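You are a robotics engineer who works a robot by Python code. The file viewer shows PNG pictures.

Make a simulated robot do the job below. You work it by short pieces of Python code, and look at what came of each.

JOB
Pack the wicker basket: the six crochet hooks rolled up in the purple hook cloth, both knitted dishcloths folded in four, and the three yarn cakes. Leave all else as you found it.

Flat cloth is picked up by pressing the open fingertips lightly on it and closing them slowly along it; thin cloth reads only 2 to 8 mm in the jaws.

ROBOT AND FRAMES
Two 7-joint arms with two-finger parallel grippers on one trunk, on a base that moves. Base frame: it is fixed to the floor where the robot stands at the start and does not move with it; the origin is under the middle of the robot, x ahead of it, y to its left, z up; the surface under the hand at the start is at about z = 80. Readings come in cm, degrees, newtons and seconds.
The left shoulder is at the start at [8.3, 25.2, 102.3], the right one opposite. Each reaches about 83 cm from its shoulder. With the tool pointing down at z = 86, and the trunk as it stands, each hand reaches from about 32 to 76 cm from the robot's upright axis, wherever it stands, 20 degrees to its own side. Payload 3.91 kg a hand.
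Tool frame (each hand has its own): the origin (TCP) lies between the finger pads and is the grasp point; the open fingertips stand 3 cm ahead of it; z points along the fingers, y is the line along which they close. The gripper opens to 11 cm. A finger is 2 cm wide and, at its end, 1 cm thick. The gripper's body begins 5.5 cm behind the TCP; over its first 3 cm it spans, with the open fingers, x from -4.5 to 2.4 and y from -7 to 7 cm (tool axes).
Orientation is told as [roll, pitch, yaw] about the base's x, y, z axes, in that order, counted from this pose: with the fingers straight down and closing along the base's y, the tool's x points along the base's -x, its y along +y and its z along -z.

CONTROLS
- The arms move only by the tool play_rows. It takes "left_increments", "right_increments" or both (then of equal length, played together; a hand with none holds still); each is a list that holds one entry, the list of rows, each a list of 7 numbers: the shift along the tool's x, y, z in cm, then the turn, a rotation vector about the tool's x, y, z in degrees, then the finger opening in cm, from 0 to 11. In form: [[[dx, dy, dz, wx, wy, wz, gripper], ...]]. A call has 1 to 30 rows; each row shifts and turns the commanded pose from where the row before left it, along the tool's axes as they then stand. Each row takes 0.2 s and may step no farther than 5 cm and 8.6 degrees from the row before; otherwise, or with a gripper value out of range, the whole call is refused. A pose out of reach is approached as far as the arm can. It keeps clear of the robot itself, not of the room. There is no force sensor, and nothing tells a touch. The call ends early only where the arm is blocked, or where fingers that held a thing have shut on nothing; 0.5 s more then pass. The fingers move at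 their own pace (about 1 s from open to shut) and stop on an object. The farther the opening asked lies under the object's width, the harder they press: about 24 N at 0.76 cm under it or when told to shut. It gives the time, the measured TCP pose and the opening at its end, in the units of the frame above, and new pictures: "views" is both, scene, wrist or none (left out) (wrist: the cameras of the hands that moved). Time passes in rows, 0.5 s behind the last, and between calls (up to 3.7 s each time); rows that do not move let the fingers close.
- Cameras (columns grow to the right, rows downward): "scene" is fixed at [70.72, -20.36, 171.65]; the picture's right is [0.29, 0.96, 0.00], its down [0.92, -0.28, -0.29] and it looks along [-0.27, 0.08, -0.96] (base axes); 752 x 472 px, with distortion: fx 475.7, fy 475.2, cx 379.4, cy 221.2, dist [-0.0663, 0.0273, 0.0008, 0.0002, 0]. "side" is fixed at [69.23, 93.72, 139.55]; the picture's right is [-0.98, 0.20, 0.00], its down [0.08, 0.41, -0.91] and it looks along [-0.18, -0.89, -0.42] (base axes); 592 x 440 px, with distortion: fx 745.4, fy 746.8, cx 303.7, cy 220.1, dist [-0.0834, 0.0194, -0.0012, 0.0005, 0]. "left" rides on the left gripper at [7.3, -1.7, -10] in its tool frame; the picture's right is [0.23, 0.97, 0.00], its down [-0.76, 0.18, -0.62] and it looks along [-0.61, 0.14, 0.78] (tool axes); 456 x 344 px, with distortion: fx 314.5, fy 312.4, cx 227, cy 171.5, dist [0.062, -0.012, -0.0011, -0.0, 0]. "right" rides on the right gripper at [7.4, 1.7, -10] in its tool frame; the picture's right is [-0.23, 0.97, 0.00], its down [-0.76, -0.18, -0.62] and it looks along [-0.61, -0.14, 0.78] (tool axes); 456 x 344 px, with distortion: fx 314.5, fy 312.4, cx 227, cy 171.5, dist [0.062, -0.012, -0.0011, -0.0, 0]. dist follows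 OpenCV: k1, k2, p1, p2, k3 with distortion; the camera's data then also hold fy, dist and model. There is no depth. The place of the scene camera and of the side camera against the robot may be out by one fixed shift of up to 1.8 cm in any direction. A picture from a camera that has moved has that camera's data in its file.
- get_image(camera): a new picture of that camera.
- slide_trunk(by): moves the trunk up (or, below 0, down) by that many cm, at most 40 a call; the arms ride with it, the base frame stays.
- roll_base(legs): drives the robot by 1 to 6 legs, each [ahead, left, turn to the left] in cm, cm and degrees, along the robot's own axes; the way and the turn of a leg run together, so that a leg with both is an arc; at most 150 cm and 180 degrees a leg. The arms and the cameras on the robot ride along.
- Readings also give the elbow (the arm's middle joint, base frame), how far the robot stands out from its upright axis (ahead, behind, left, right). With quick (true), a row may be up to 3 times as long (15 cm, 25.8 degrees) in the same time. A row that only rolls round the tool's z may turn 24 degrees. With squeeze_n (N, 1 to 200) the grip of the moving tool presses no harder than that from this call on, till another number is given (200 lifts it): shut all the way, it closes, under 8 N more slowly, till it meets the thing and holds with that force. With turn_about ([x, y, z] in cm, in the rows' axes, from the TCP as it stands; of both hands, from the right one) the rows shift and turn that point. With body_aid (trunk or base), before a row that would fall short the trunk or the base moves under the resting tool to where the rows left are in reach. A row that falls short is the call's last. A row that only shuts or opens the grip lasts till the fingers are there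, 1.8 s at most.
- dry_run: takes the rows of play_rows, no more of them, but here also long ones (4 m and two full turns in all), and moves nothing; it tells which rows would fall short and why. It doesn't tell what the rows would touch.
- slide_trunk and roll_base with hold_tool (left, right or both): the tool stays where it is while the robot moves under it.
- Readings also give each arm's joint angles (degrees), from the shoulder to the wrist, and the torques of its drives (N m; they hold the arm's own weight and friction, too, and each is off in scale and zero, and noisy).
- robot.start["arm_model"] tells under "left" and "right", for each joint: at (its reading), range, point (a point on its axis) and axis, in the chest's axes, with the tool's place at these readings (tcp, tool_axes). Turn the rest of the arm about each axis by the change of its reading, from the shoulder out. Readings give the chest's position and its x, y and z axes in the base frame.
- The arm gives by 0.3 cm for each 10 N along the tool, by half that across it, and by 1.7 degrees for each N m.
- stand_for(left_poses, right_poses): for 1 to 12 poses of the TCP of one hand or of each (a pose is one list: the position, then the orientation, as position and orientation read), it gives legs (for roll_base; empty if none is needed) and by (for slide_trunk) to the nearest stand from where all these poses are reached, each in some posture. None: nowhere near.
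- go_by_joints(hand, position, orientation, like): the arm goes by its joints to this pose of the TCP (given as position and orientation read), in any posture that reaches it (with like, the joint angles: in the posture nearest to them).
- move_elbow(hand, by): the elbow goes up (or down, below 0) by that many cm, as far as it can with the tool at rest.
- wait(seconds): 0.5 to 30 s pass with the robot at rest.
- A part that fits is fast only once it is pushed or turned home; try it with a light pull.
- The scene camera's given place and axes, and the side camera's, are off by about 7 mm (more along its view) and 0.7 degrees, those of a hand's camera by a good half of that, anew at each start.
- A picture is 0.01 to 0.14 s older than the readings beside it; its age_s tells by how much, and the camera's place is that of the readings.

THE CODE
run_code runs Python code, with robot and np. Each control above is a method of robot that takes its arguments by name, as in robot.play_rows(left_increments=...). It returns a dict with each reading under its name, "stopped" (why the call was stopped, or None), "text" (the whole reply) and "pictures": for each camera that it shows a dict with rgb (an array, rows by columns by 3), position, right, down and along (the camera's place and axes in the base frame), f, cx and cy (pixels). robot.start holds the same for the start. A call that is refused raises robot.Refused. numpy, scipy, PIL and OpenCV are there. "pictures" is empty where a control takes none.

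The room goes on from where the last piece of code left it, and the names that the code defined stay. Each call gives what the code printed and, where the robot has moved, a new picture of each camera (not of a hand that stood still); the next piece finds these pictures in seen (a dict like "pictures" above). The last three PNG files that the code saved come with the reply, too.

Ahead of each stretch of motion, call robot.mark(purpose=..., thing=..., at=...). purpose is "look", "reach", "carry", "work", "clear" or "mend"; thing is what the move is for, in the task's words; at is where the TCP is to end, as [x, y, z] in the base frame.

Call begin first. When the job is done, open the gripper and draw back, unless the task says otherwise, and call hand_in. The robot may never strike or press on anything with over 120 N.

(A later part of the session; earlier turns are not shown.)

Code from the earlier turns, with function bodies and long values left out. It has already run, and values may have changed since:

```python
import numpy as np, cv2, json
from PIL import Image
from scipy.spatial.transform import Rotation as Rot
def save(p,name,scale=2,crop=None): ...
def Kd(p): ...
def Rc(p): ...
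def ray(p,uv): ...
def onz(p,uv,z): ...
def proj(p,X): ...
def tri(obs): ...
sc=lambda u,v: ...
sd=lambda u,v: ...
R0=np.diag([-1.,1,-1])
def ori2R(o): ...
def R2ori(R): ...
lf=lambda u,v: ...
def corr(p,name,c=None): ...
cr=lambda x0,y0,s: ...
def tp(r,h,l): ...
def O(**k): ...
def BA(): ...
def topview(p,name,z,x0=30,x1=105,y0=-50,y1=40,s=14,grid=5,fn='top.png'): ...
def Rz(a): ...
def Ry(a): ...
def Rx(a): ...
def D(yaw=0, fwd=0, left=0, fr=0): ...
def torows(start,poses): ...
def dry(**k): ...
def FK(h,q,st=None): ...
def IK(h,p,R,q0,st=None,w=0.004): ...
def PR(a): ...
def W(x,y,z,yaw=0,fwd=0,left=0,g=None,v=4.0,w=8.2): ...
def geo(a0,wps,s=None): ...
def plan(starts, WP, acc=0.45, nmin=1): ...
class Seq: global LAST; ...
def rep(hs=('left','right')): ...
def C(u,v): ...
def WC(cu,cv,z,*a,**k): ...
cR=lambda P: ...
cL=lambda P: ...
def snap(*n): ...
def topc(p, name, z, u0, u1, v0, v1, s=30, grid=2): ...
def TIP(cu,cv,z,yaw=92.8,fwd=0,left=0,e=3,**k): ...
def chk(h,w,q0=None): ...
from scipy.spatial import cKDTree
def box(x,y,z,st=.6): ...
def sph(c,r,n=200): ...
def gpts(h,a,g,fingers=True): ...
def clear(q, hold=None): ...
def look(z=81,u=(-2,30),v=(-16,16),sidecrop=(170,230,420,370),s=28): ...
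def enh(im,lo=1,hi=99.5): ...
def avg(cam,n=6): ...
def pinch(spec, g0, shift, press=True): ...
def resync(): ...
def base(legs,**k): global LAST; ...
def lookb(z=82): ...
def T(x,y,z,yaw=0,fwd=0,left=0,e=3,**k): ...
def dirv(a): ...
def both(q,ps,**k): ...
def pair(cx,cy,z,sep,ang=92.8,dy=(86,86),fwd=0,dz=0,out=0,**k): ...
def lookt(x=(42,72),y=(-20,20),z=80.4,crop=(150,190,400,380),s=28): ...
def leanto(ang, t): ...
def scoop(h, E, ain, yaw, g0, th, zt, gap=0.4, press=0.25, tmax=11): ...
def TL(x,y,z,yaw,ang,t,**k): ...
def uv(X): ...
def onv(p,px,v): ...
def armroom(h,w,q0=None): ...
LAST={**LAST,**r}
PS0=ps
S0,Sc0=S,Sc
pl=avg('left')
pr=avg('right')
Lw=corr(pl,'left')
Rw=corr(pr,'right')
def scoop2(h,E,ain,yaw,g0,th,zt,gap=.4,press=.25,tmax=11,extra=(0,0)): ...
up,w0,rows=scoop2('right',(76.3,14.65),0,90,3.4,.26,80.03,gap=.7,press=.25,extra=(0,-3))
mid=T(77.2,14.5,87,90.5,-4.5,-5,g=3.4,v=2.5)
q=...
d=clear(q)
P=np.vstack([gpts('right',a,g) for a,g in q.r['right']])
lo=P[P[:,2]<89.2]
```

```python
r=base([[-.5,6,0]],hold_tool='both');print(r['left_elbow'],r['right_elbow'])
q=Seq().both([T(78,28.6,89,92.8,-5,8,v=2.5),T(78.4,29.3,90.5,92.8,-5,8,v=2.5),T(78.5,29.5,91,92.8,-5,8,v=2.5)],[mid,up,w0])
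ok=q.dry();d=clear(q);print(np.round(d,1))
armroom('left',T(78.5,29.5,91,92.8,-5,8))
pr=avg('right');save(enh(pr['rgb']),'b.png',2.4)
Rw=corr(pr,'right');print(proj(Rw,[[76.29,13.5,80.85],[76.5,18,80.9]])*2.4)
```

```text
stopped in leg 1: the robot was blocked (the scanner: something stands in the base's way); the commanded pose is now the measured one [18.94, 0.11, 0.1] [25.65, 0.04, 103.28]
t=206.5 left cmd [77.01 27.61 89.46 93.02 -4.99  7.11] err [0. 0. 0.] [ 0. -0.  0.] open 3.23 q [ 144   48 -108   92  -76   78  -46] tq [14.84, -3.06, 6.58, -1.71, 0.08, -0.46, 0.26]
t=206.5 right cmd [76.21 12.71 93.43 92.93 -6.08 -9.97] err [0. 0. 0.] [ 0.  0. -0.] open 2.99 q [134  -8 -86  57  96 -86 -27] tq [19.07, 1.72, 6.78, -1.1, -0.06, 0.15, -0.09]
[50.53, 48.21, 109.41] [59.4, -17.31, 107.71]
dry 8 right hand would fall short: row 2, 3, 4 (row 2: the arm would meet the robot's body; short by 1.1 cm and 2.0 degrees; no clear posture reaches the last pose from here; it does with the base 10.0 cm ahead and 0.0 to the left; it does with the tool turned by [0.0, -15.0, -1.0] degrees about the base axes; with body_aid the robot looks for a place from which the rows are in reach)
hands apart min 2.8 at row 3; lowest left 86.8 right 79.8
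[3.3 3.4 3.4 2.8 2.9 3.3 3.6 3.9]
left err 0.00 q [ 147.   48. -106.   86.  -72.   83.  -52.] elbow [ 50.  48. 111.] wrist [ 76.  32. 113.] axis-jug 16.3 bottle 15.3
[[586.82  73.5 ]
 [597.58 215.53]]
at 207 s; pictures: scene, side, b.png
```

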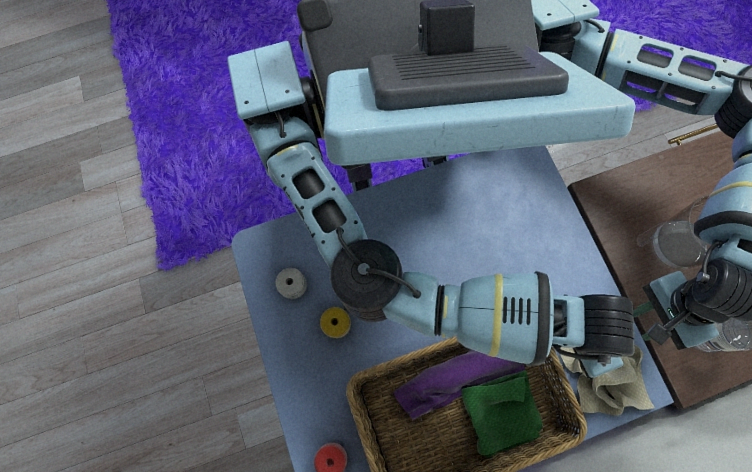

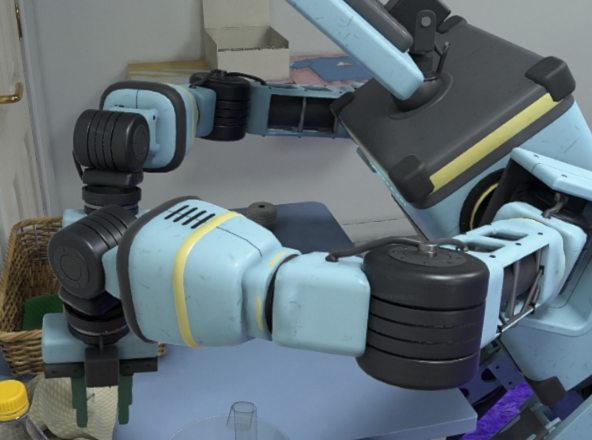

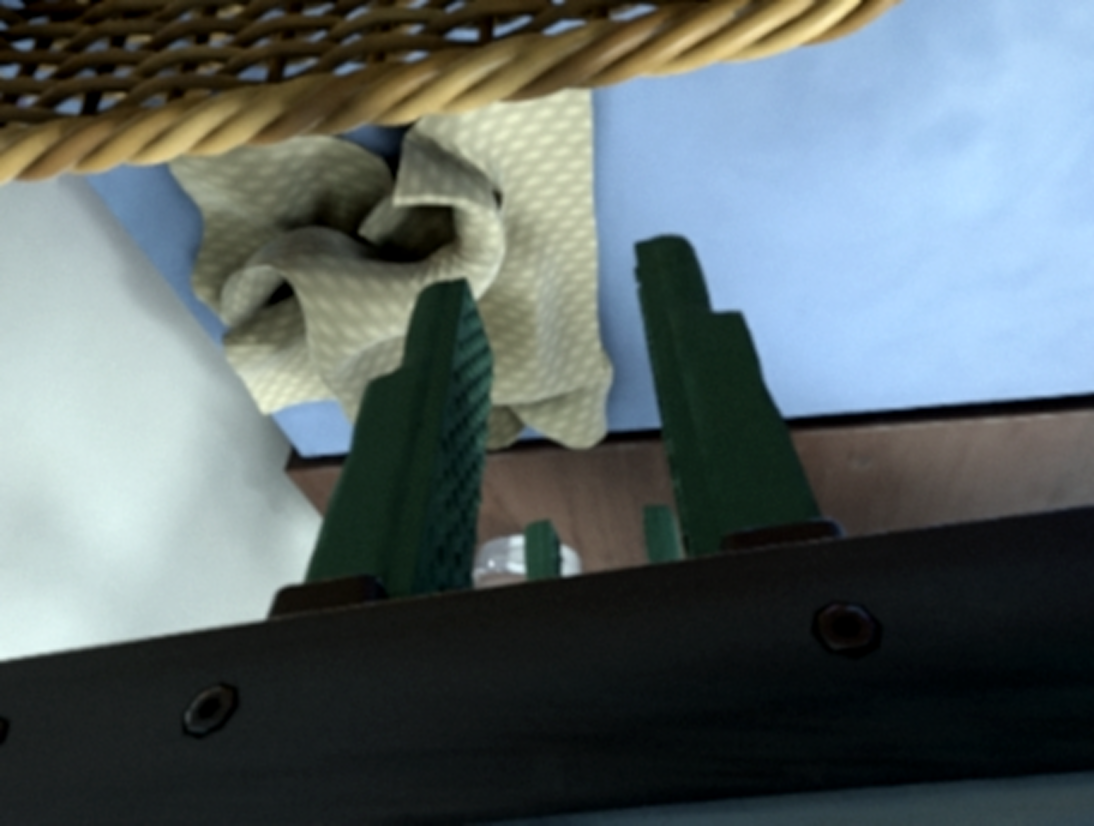

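```python
for px in [(0,183),(150,160),(300,135),(450,112),(590,88),(720,66),(820,42),(895,3)]:
    print(onz(Rw,np.array(px)/2.4,88.1).round(1),end=' ')
print()
import io,contextlib
def qdry(q):
    with contextlib.redirect_stdout(io.StringIO()) as f: ok=q.dry()
    return ok,f.getvalue()
for y,l in [(14.9,-8),(14.9,-10),(15.2,-10),(15.2,-12),(15.5,-12),(15.5,-14),(14.9,-12)]:
    up,w0,rows=scoop2('right',(76.3,y),0,90,3.4,.26,80.03,gap=.7,press=.25,extra=(0,l))
    q=Seq().both([T(78,28.6,89,92.8,-5,8,v=2.5),T(78.4,29.3,90.5,92.8,-5,8,v=2.5),T(78.5,29.5,91,92.8,-5,8,v=2.5)],[T(77,y-.1,87,90.5,-5,l,g=3.4,v=2.5),up,w0]);q.r['right']+=rows
    ok,t=qdry(q)
    P=np.vstack([gpts('right',a,g) for a,g in q.r['right']]);lo=P[P[:,2]<88.6]
    print(y,l,ok,'min y below the rim top %.2f'%lo[:,1].min(),chk('right',w0)[0][1].round(1),t[:150])
```

```text
[88.1 11.  88.1] [84.6 10.8 88.1] [81.3 10.6 88.1] [78.2 10.5 88.1] [75.6 10.4 88.1] [73.3 10.3 88.1] [71.7 10.2 88.1] [70.6  9.8 88.1] 
14.9 -8 True min y below the rim top 11.09 -14.8 dry 17 every row is in reach

14.9 -10 True min y below the rim top 10.75 -13.0 dry 17 every row is in reach

15.2 -10 True min y below the rim top 11.05 -13.7 dry 17 every row is in reach

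15.2 -12 True min y below the rim top 10.71 -12.1 dry 17 every row is in reach

15.5 -12 True min y below the rim top 11.01 -12.8 dry 17 every row is in reach

15.5 -14 True min y below the rim top 10.67 -11.2 dry 17 every row is in reach

14.9 -12 True min y below the rim top 10.41 -11.4 dry 17 every row is in reach
at 207 s; pictures: scene, side
```

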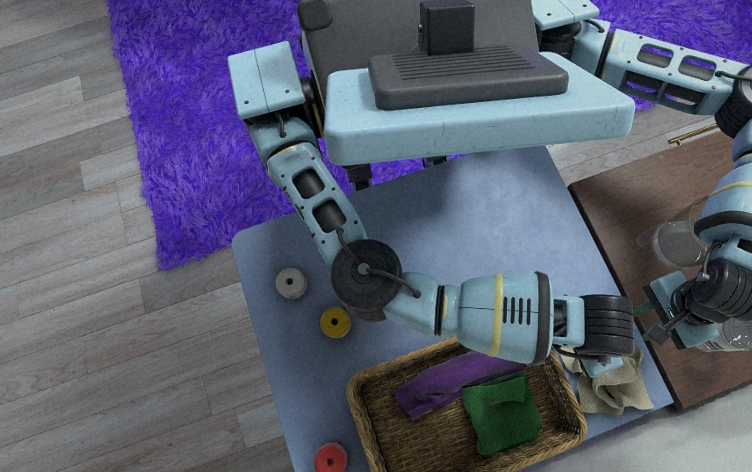

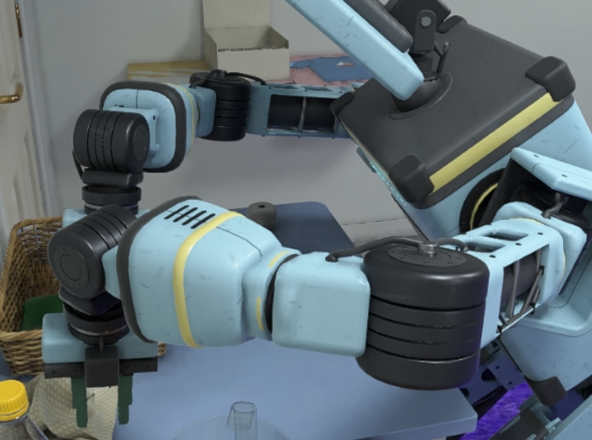

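```python
rimL=np.array([[x,np.interp(x,[70.6,71.7,73.3,88.1,92],[9.8,10.2,10.3,11.0,11.1])-.6,87.8] for x in np.arange(70.6,92,.2)])
best=None
for y,l in [(14.8,-6.5),(14.8,-7.2),(14.9,-8)]:
    up,w0,rows=scoop2('right',(76.3,y),1.5,91.5,3.4,.26,80.03,gap=.7,press=.25,extra=(0,l),tmax=9)
    mk=lambda:Seq().both([T(78,28.6,89,92.8,-5,8,v=2.5),T(78.4,29.3,90.5,92.8,-5,8,v=2.5),T(78.5,29.5,91,92.8,-5,8,v=2.5)],[T(77,y-.1,87,91.8,-5,l-1.5,g=3.4,v=2.5),up,w0])
    q=mk();q.r['right']+=rows
    ok,t=qdry(q)
    P=np.vstack([gpts('right',a,g) for a,g in q.r['right']]);dr=cKDTree(rimL).query(P)[0].min()-.6
    print(y,l,ok,round(dr,2))
    if ok and dr>.6: best=(y,l);break
assert best
q=mk();assert min(clear(q))>1
robot.mark(purpose='reach',thing='beige dishcloth',at=w0['a'][:3].round(1).tolist())
q.run()
pr=avg('right');save(enh(pr['rgb']),'b.png',2.4)
```

```text
14.8 -6.5 False 1.02
14.8 -7.2 False 0.91
14.9 -8 True 0.89
hands apart min 3.5 at row 0; lowest left 86.8 right 79.7
t=208.6 left cmd [78.22 29.9  93.96 92.8  -5.    8.  ] err [-0.05 -0.05  0.  ] [-0.03  0.05  0.19] open 3.23 q [ 146   48 -105   86  -73   84  -51] tq [14.62, -4.48, 6.69, -1.38, 0.04, -0.57, 0.23]
t=208.6 right cmd [77.14 14.5  82.99 91.5  -3.54 -7.92] err [-0.06  0.01  0.33] [ 0.13 -0.3   0.18] open 3.38 q [122 -15 -84  47  84 -84 -30] tq [15.49, -1.15, 4.22, 0.43, 0.05, -0.1, -0.17]
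at 209 s; pictures: scene, right, left, side, b.png
```

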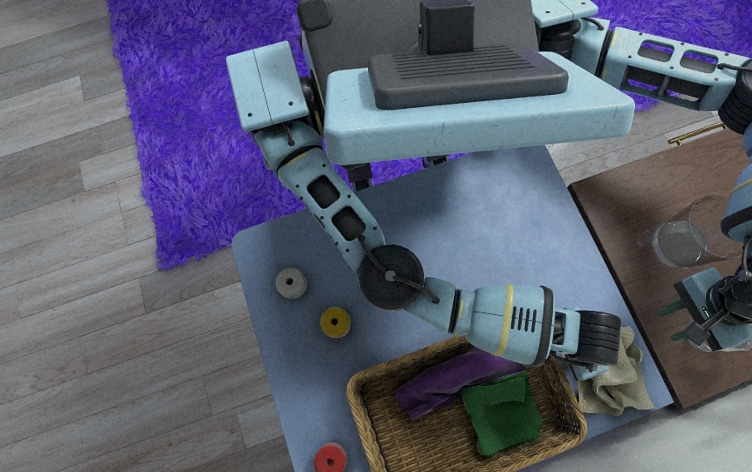

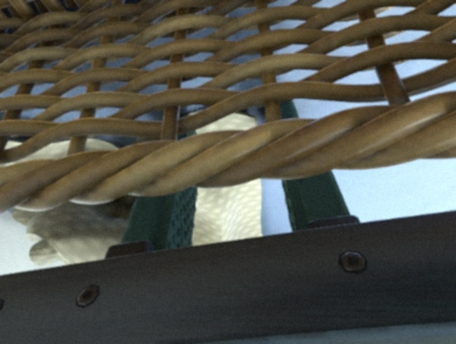

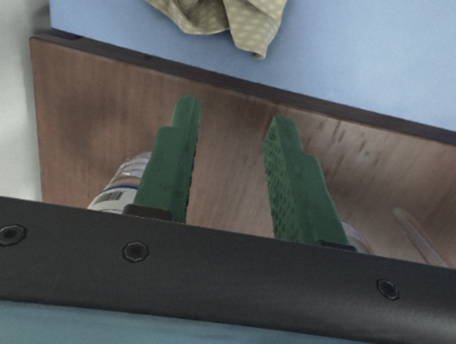

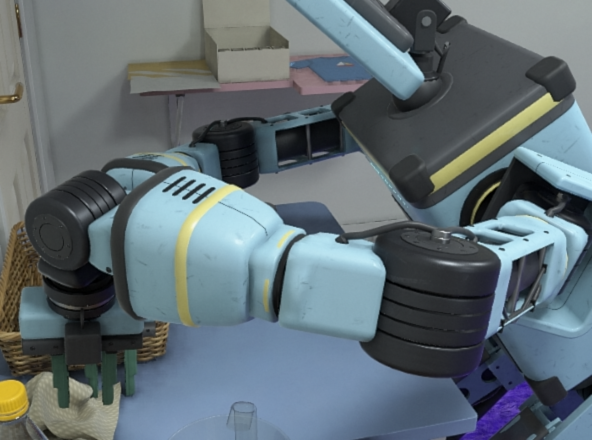

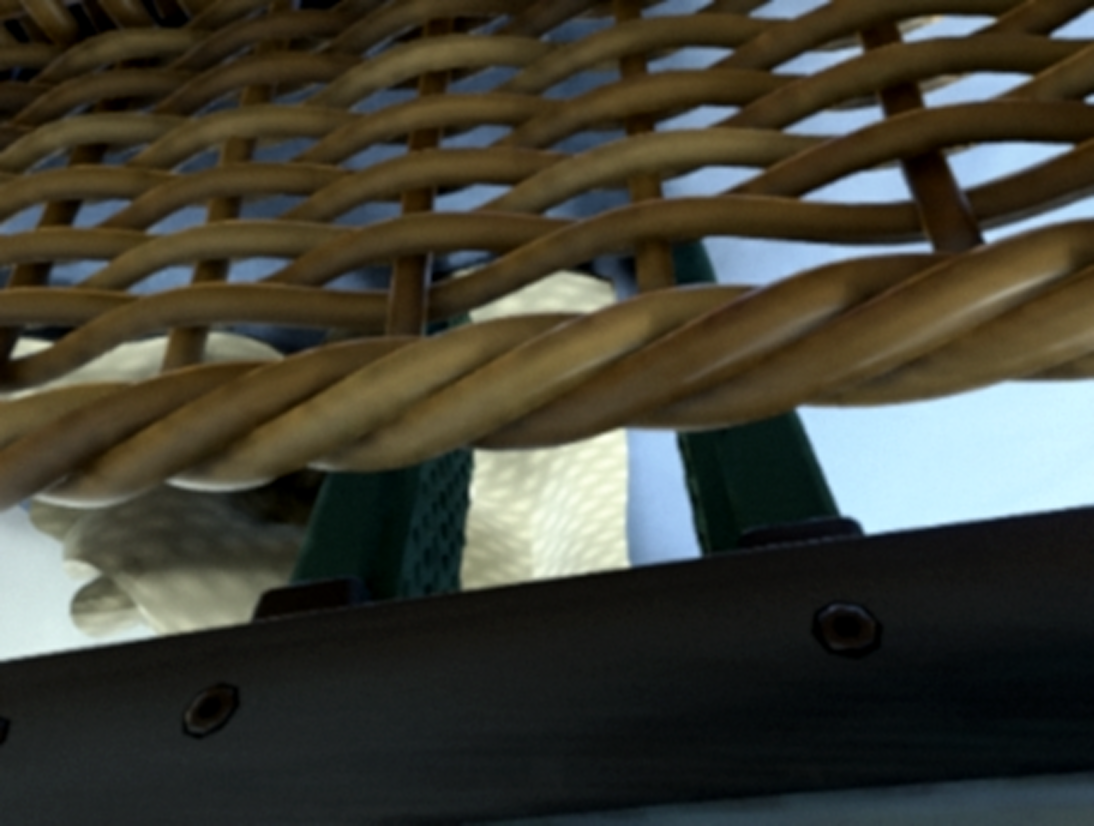

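```python
q=Seq();q.r['right']=[(a+[0,0,.08,0,0,0],g) for a,g in rows]
q.run(squeeze_n=24)
print(LAST['right_opening'])
assert LAST['right_opening']>0.1
robot.mark(purpose='carry',thing='beige dishcloth',at=[56.0,13.5,87.0])
q=Seq().go('right',T(76.5,15,83,91.5,-9,-8,v=1.2),T(72,14.8,84.5,91.5,-9,-8,v=2))
assert q.dry()
q.run()
pr=avg('right');save(enh(pr['rgb']),'b.png',2.4)
p=snap('side','scene');save(enh(p['side']['rgb'][300:440,0:220]),'c.png',5);save(enh(p['scene']['rgb'][290:430,520:675]),'a.png',6)
```

```text
t=210.9 right cmd [78.3  14.53 83.1  91.5  -9.   -7.8 ] err [-0.08 -0.    0.16] [-0.01  0.2  -0.2 ] open 0.19 q [122 -14 -86  49  81 -81 -29] tq [17.34, 0.82, 4.7, -0.43, -0.47, 0.2, -0.08]
0.19
dry 7 every row is in reach
t=212.7 right cmd [71.56 14.36 87.43 91.5  -9.   -8.  ] err [0.04 0.01 0.01] [-0.31  0.09 -0.25] open 0.19 q [126  -8 -84  71  82 -86 -13] tq [17.71, 0.37, 7.72, -0.26, -0.04, 0.09, -0.16]
at 213 s; pictures: scene, right, side, b.png, c.png, a.png
```

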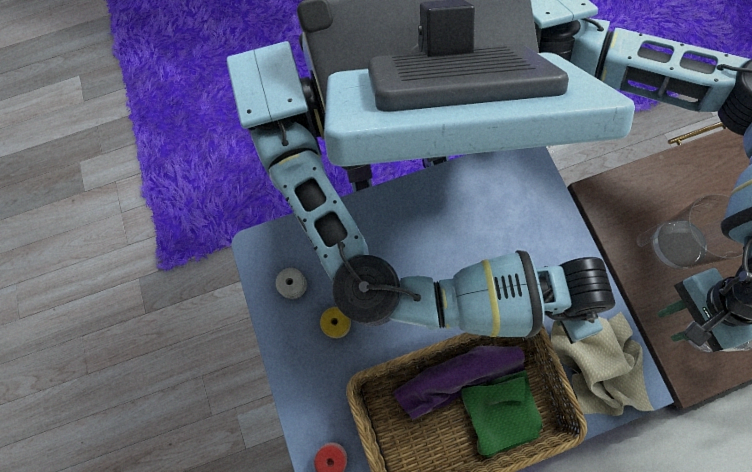

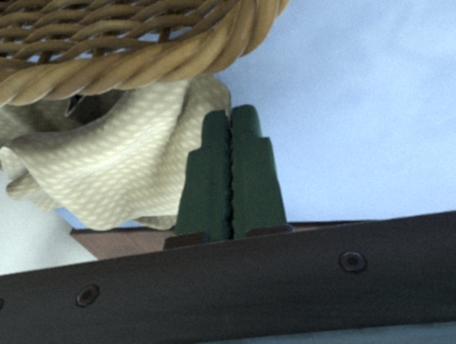

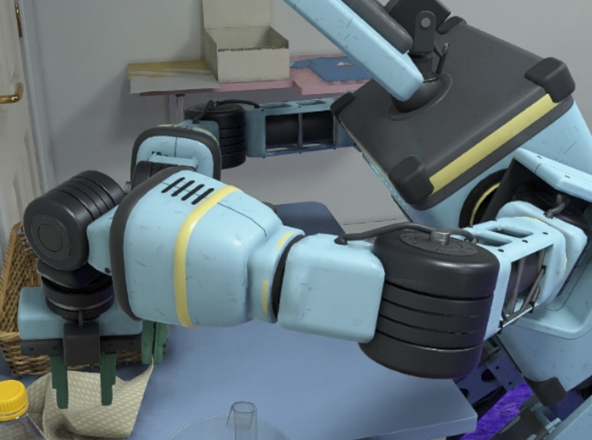

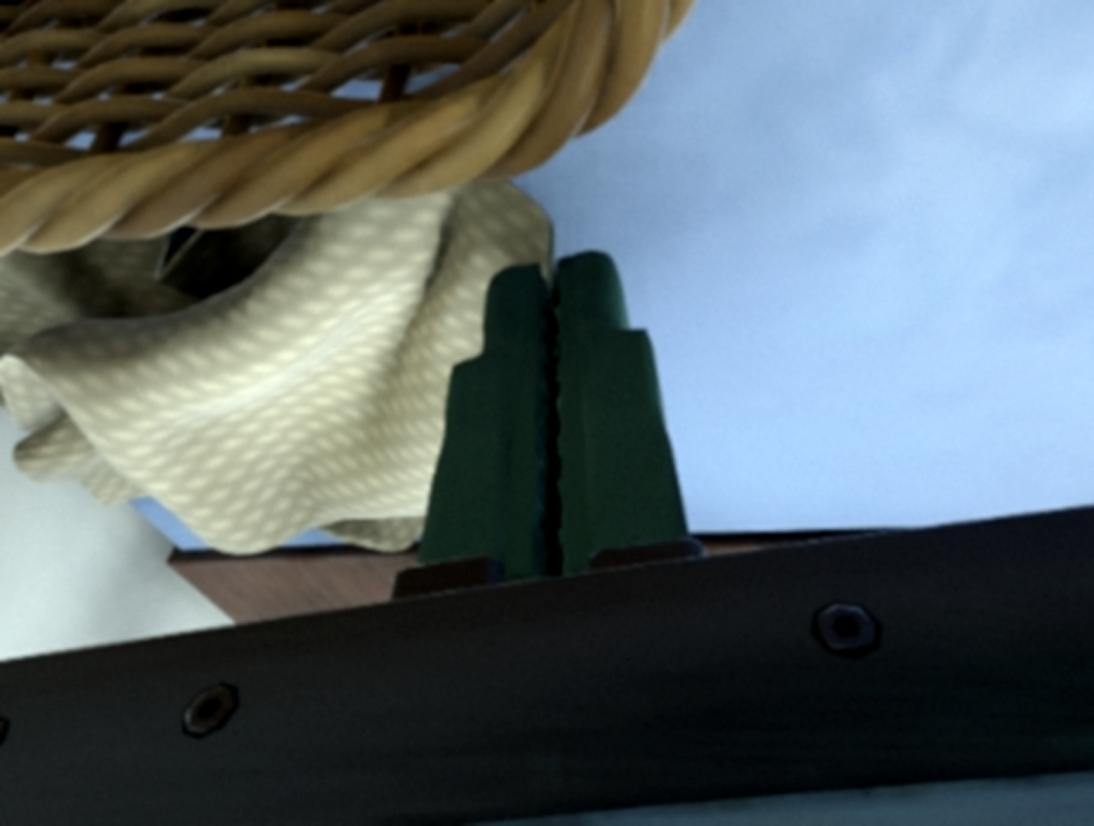

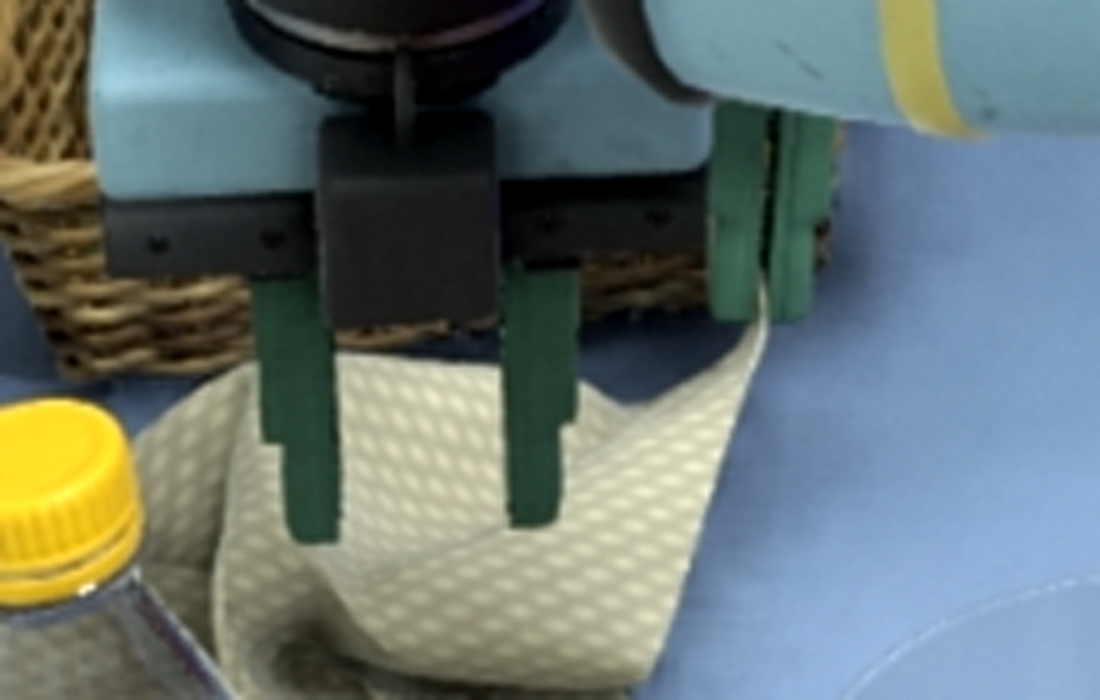

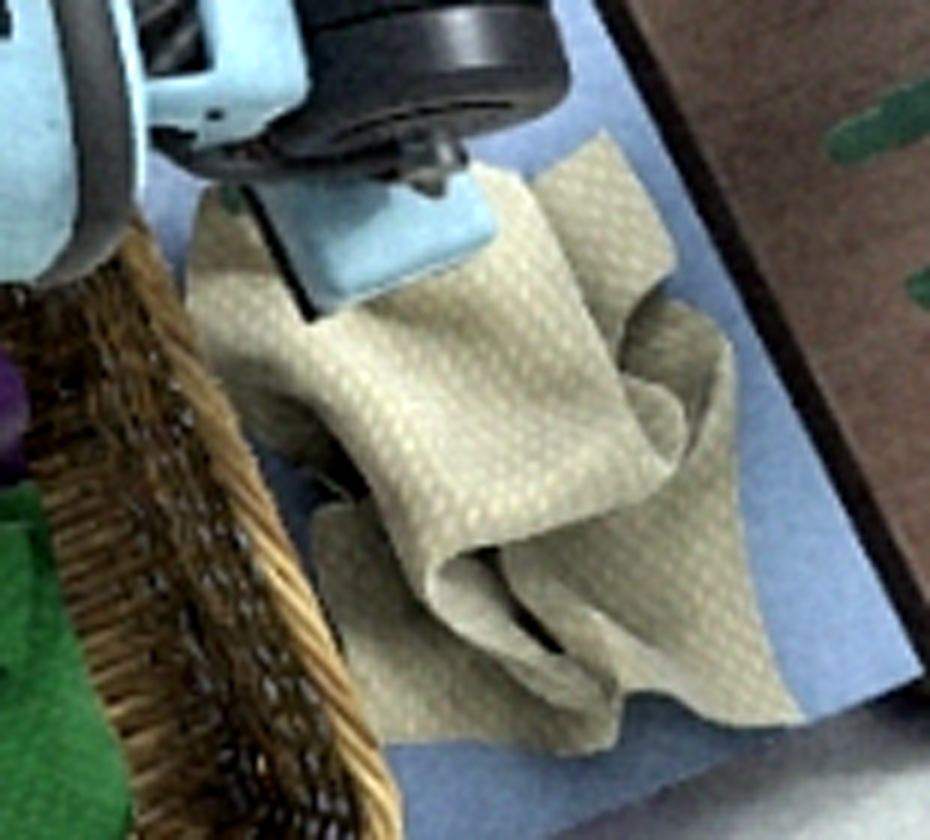

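```python
pl=avg('left');save(enh(pl['rgb'][0:150,100:380]),'a.png',4)
ps={k:avg(k,8) for k in ['side','scene']}
Image.fromarray(enh(topview(ps['scene'],'scene',80.6,66,96,6,34,s=32,grid=2,fn=None))).save('c.png')
save(enh(ps['scene']['rgb'][300:380,585:655]),'b.png',13)
```

```text
at 213 s; pictures: a.png, c.png, b.png
```

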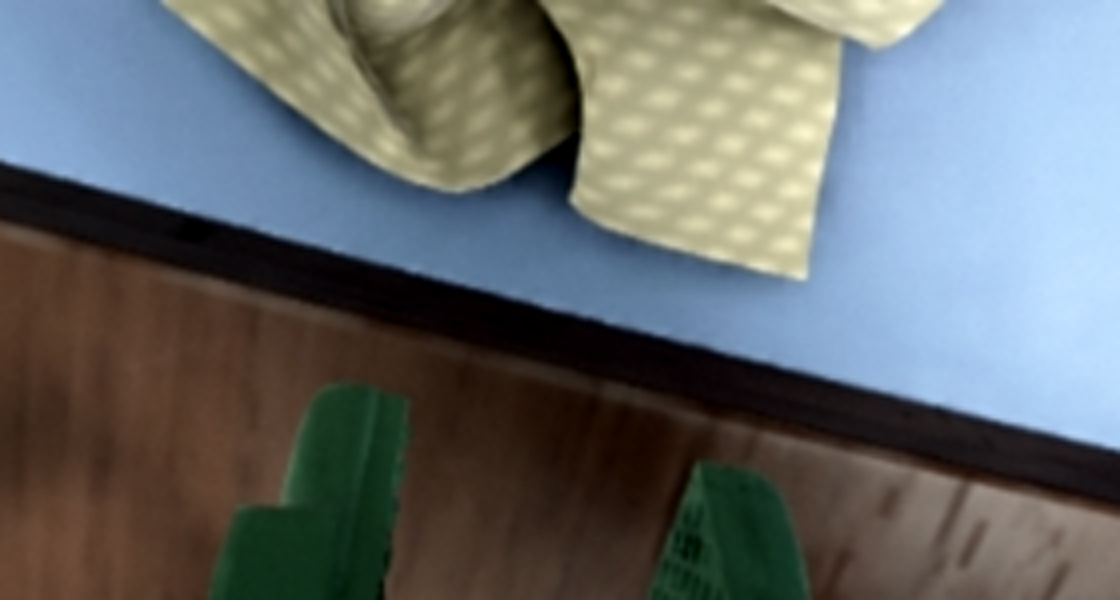

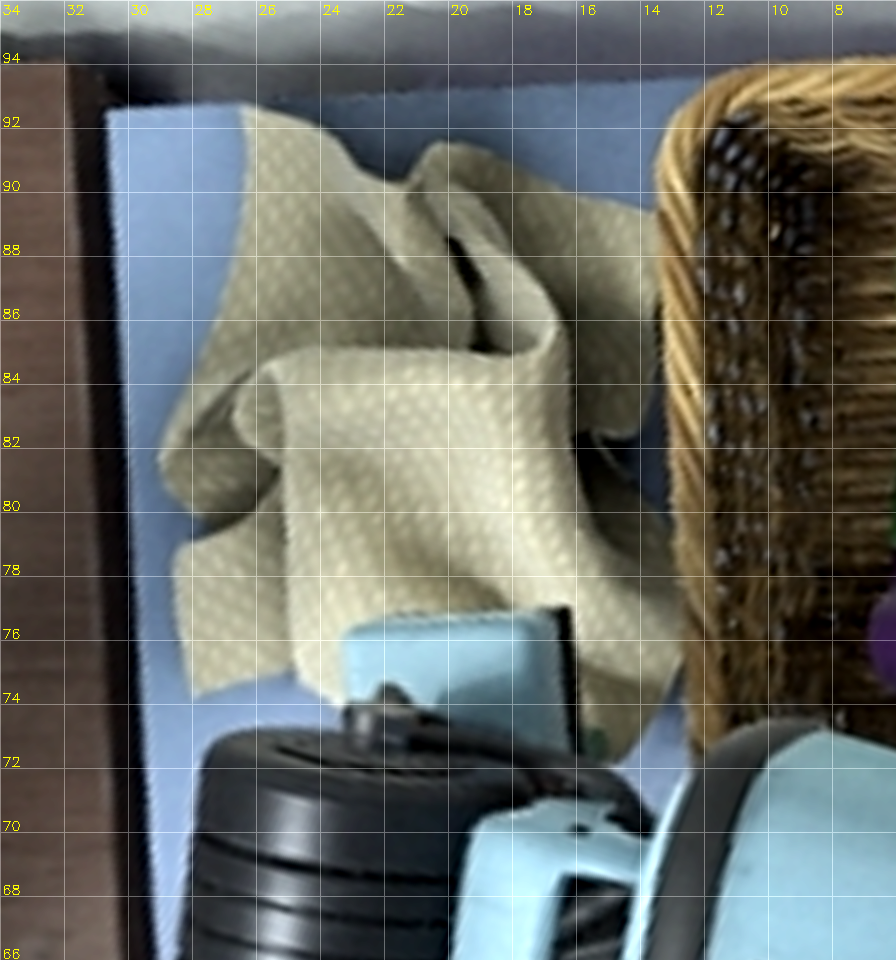

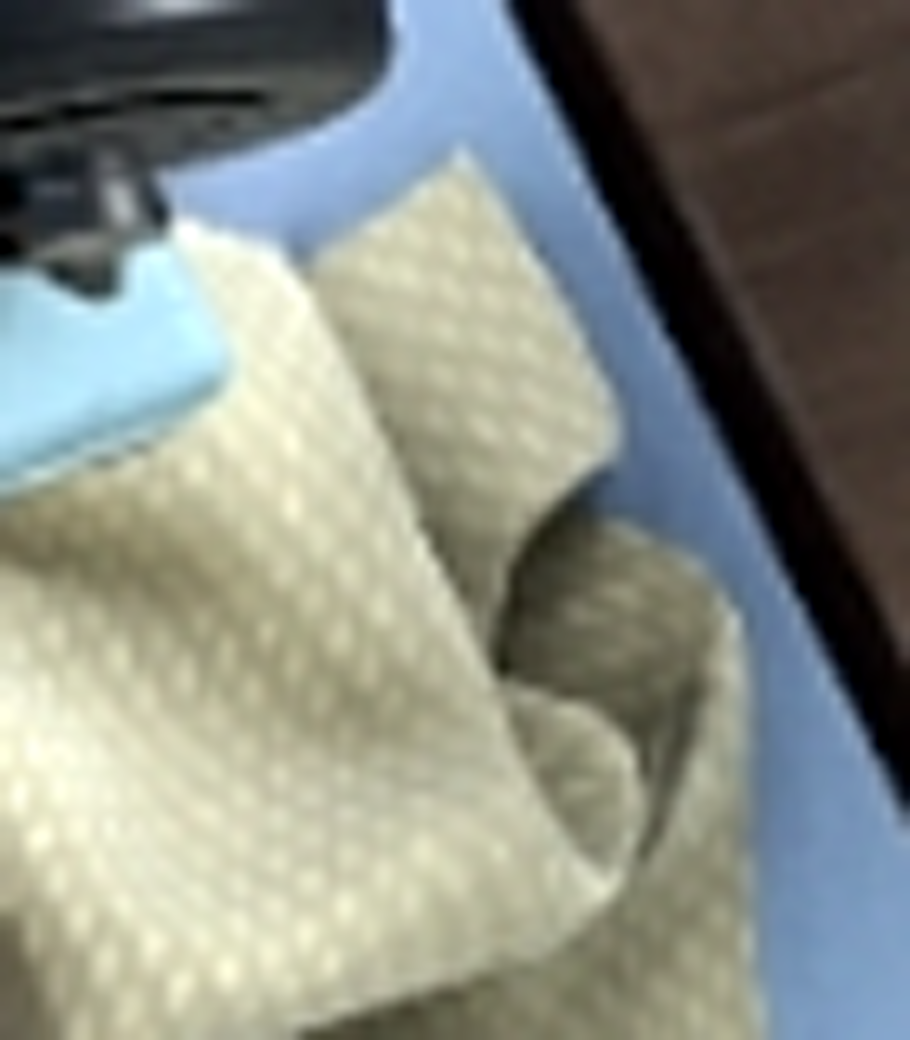

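```python
Lw=corr(pl,'left');Sc=corr(ps['scene'],'scene')
B2,e=tri([(Lw,(301.3,69.6)),(Sc,(585+461/13-.5,300+148/13-.5))]);print(B2,e)
for px in [(301.3,69.6),(309.5,10),(243,50),(265,61)]: print(onz(Lw,px,B2[2]).round(2),onz(Lw,px,80.3).round(2))
```

```text
[74.17 27.95 80.56] [0.0, 0.0]
[74.18 27.95 80.56] [74.12 27.99 80.3 ]
[75.21 24.25 80.56] [75.16 24.26 80.3 ]
[78.69 27.88 80.56] [78.68 27.92 80.3 ]
[76.92 28.13 80.56] [76.89 28.18 80.3 ]
at 213 s; pictures: none, as the robot has not moved
```

```python
up,w0,rows=scoop2('left',(74.5,26.75),11,101,3.3,.26,80.03,gap=.65,press=.2,tmax=9,extra=(0,2))
print(w0['a'],rows[-1])
q=Seq().go('left',T(76.2,27.4,85.5,99,-4.5,5,g=3.3,v=2.5),up,w0)
q2=Seq();q2.r['left']=q.r['left']+rows
ok=q2.dry();d=clear(q2);print(np.round(d,1))
armroom('left',w0)
assert ok and min(d)>1
robot.mark(purpose='reach',thing='beige dishcloth',at=w0['a'][:3].round(1).tolist())
q.run();print(LAST['left_elbow'])
pl=avg('left');save(enh(pl['rgb']),'a.png',2.4)
```

```text
[ 75.29  27.01  83.   101.    -3.59   1.48] (array([ 76.39,  27.22,  83.02, 101.  ,  -8.91,   0.72]), 0.0)
dry 17 every row is in reach
hands apart min 1.8 at row 7; lowest left 79.6 right 84.2
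[8.  6.3 4.4 3.3 2.3 2.  1.9 1.8 1.9 1.9 1.9 1.8 1.8 1.8 1.8 1.8 1.8]
left err 0.00 q [ 140.   47. -111.   97.  -83.   75.  -31.] elbow [ 51.  48. 107.] wrist [ 74.  27. 102.] axis-jug 9.5 bottle 13.9
t=214.9 left cmd [ 75.29  27.01  83.   101.    -3.59   1.48] err [-0.01 -0.04  0.27] [0.07 0.06 0.  ] open 3.21 q [ 140   47 -112   97  -82   75  -31] tq [12.24, -3.43, 5.63, -0.85, 0.05, -0.43, 0.17]
[51.5, 47.62, 107.68]
at 215 s; pictures: scene, left, side, a.png
```

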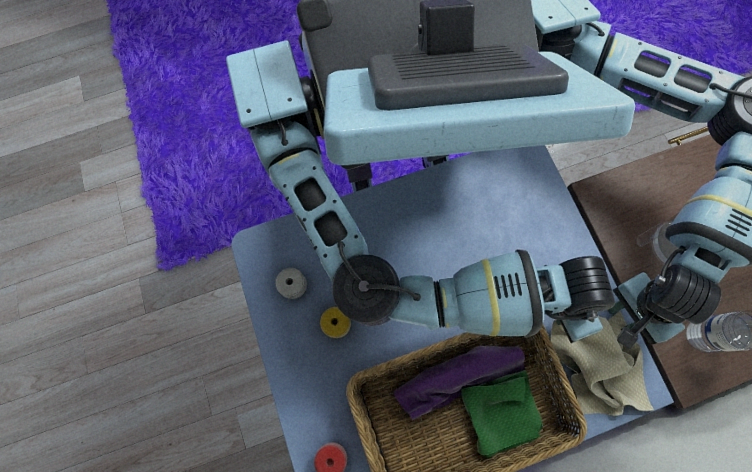

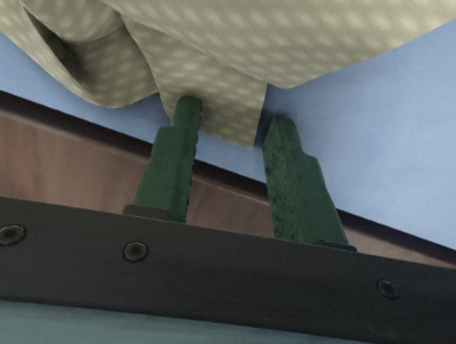

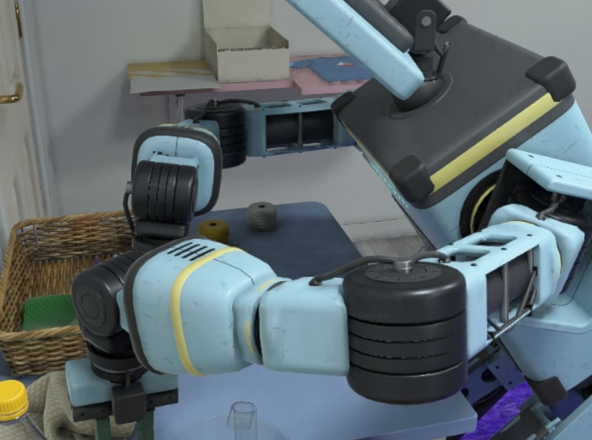

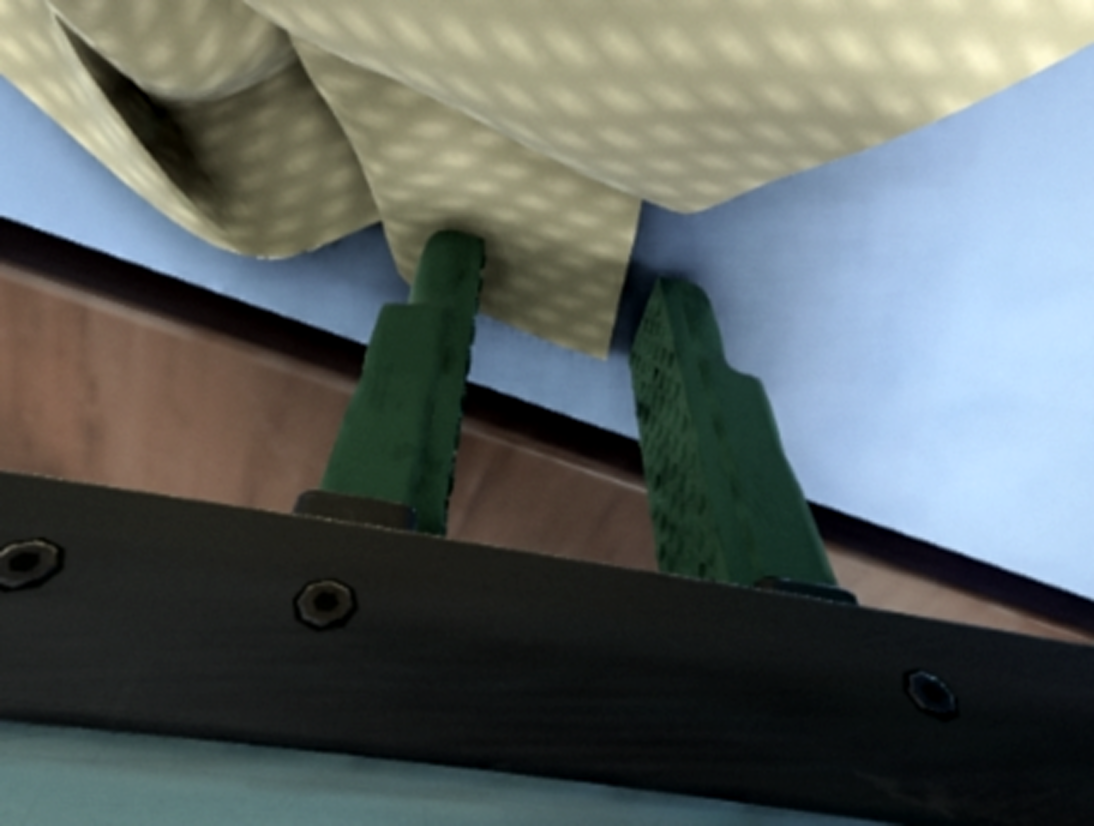

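```python
q=Seq();q.r['left']=[(a+[0,0,.04,0,0,0],g) for a,g in rows]
q.run(squeeze_n=24)
print(LAST['left_opening'])
assert LAST['left_opening']>0.1
robot.mark(purpose='work',thing='beige dishcloth',at=[66.0,18.0,98.0])
q=Seq().both([T(75,27.2,84,99,-8,3,v=1.5),T(70,26.5,90,95,-6,7,v=2.5),T(67,25.3,96,92.8,-5,10,v=2.5)],[T(71.3,13.8,86,91.5,-9,-9,v=1.5),T(68.5,9.5,91,92,-6,-10,v=2.5),T(67.5,6.6,96,92.8,-5,-12,v=2.5)])
assert q.dry() and min(clear(q))>1
q.run()
pl=avg('left');pr=avg('right');save(enh(pl['rgb']),'a.png',2);save(enh(pr['rgb']),'b.png',2)
p=snap('side');save(enh(p['side']['rgb'][200:440,0:300]),'c.png',3.5)
```

```text
t=221.6 left cmd [ 76.39  27.22  83.06 101.    -8.91   0.72] err [-0.03 -0.02  0.18] [-0.13 -0.01  0.01] open 0.0 q [ 140   47 -112   99  -88   72  -29] tq [13.07, -2.66, 5.61, -1.1, -0.3, -0.63, 0.26]
0.0
Traceback (most recent call last):
  File "code92", line 4, in <module>
    assert LAST['left_opening']>0.1
           ^^^^^^^^^^^^^^^^^^^^^^^^
AssertionError
at 222 s; pictures: scene, left, side
```

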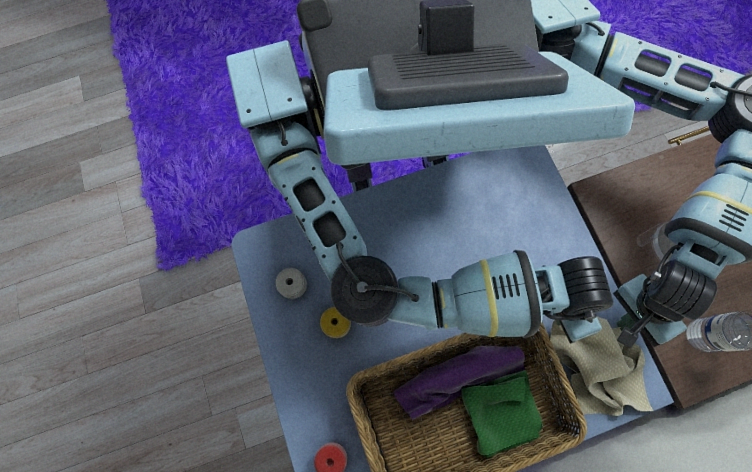

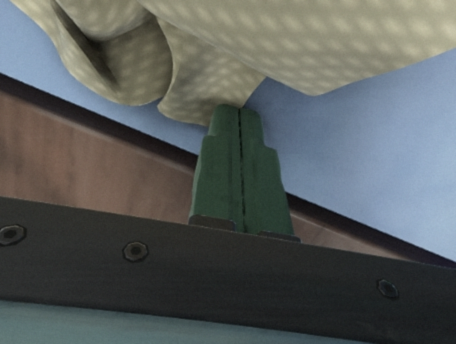

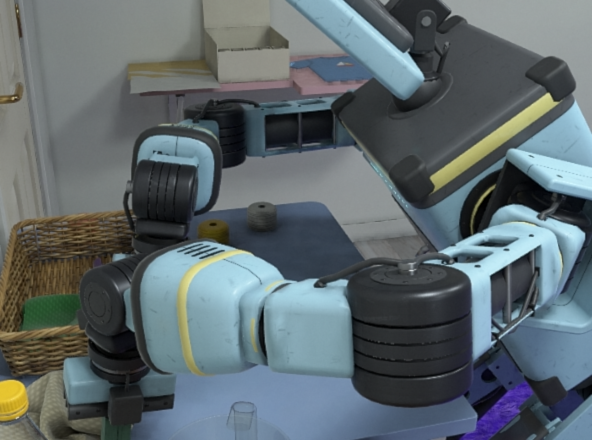

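```python
pl=avg('left');save(enh(pl['rgb'][0:170,110:340]),'a.png',5)
pr=avg('right');save(enh(pr['rgb']),'b.png',2.4)
ps={k:avg(k,8) for k in ['side','scene']}
Image.fromarray(enh(topview(ps['scene'],'scene',80.6,66,96,6,34,s=32,grid=2,fn=None))).save('c.png')
rep()
```

```text
t=221.6 left cmd [ 76.39  27.22  83.06 101.    -8.91   0.72] err [-0.03 -0.02  0.18] [-0.13 -0.01  0.01] open 0.0 q [ 140   47 -112   99  -88   72  -29] tq [13.07, -2.66, 5.61, -1.1, -0.3, -0.63, 0.26]
t=221.6 right cmd [71.56 14.36 87.43 91.5  -9.   -8.  ] err [-0.04 -0.06  0.05] [ 0.2  -0.08 -0.18] open 0.19 q [126  -7 -84  72  82 -86 -13] tq [18.01, 0.18, 7.87, -0.05, -0.16, 0.21, -0.06]
at 222 s; pictures: a.png, b.png, c.png
```

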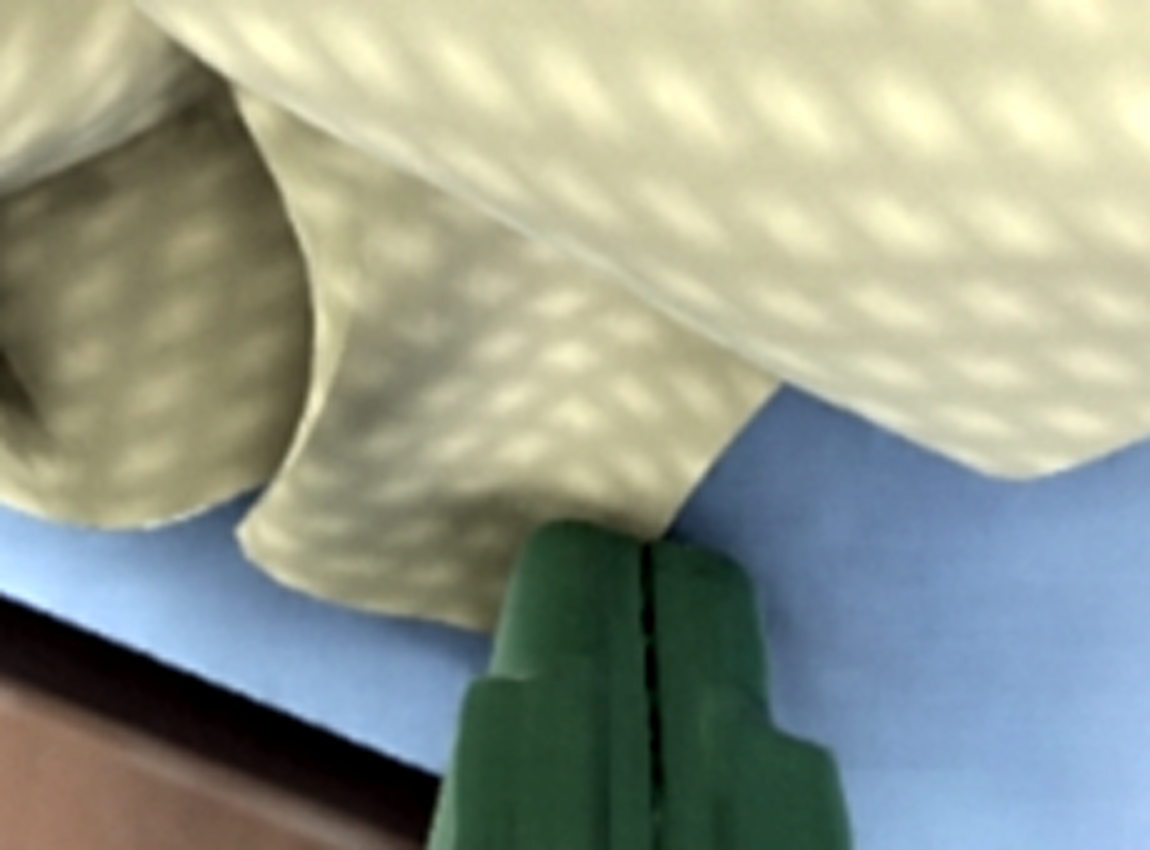

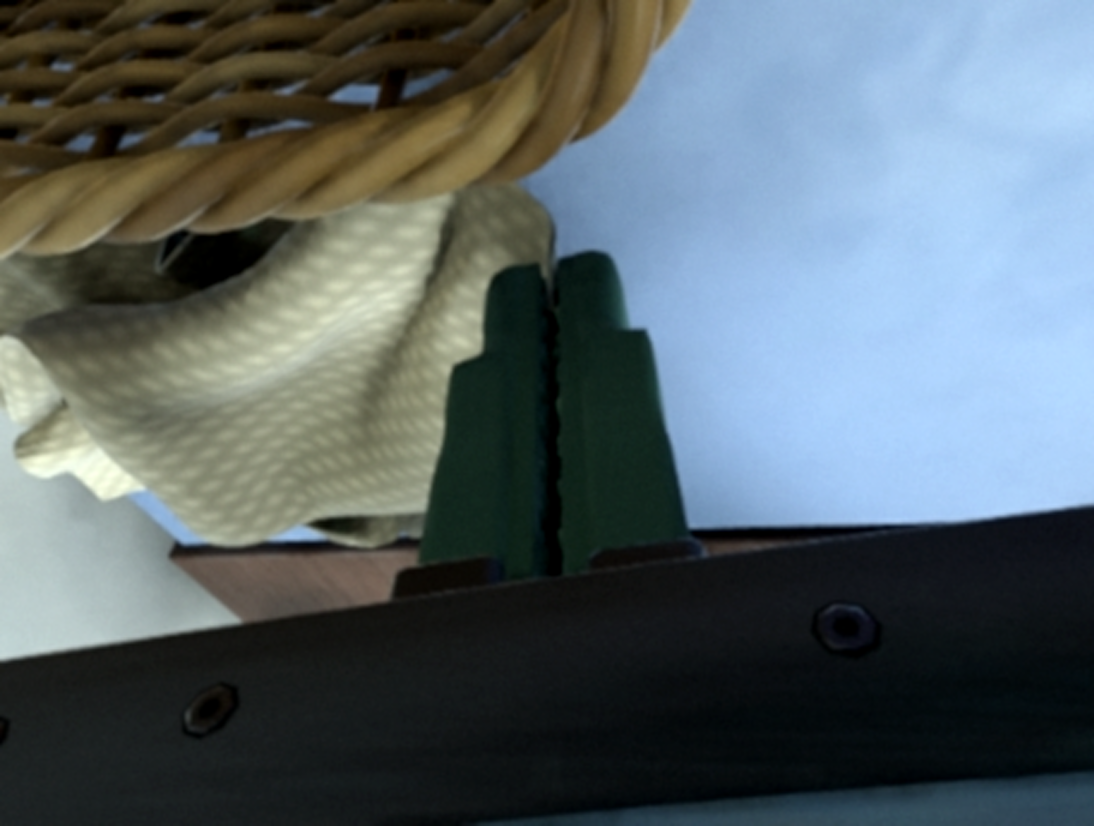

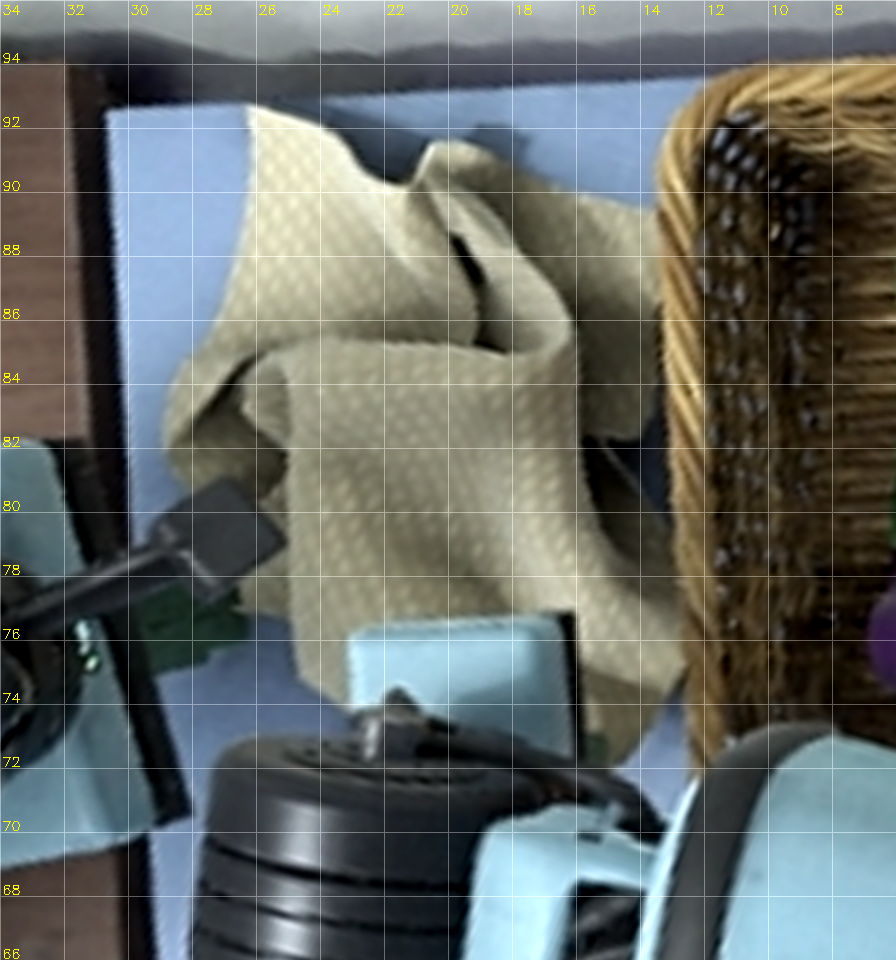

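```python
robot.mark(purpose='mend',thing='beige dishcloth',at=[76.5,27.0,83.0])
q=Seq().go('left',T(77.0,27.1,81.0,101,-6,0,v=1.0),T(76.6,26.9,82.2,101,-2.5,0,g=3.3,v=1.0)).hold('left',1)
assert q.dry() and min(clear(q))>1
q.run()
pl=avg('left');save(enh(pl['rgb'][0:170,110:340]),'a.png',5)
```

```text
dry 4 every row is in reach
hands apart min 1.9 at row 0; lowest left 80.5 right 84.2
t=222.6 left cmd [ 76.47  26.89  85.2  101.    -2.5    0.  ] err [-0.03 -0.02  0.04] [0.04 0.08 0.01] open 3.3 q [ 142   44 -112   93  -80   78  -33] tq [16.01, -2.6, 6.96, -0.69, -0.07, -0.38, 0.29]
at 223 s; pictures: scene, left, side, a.png
```

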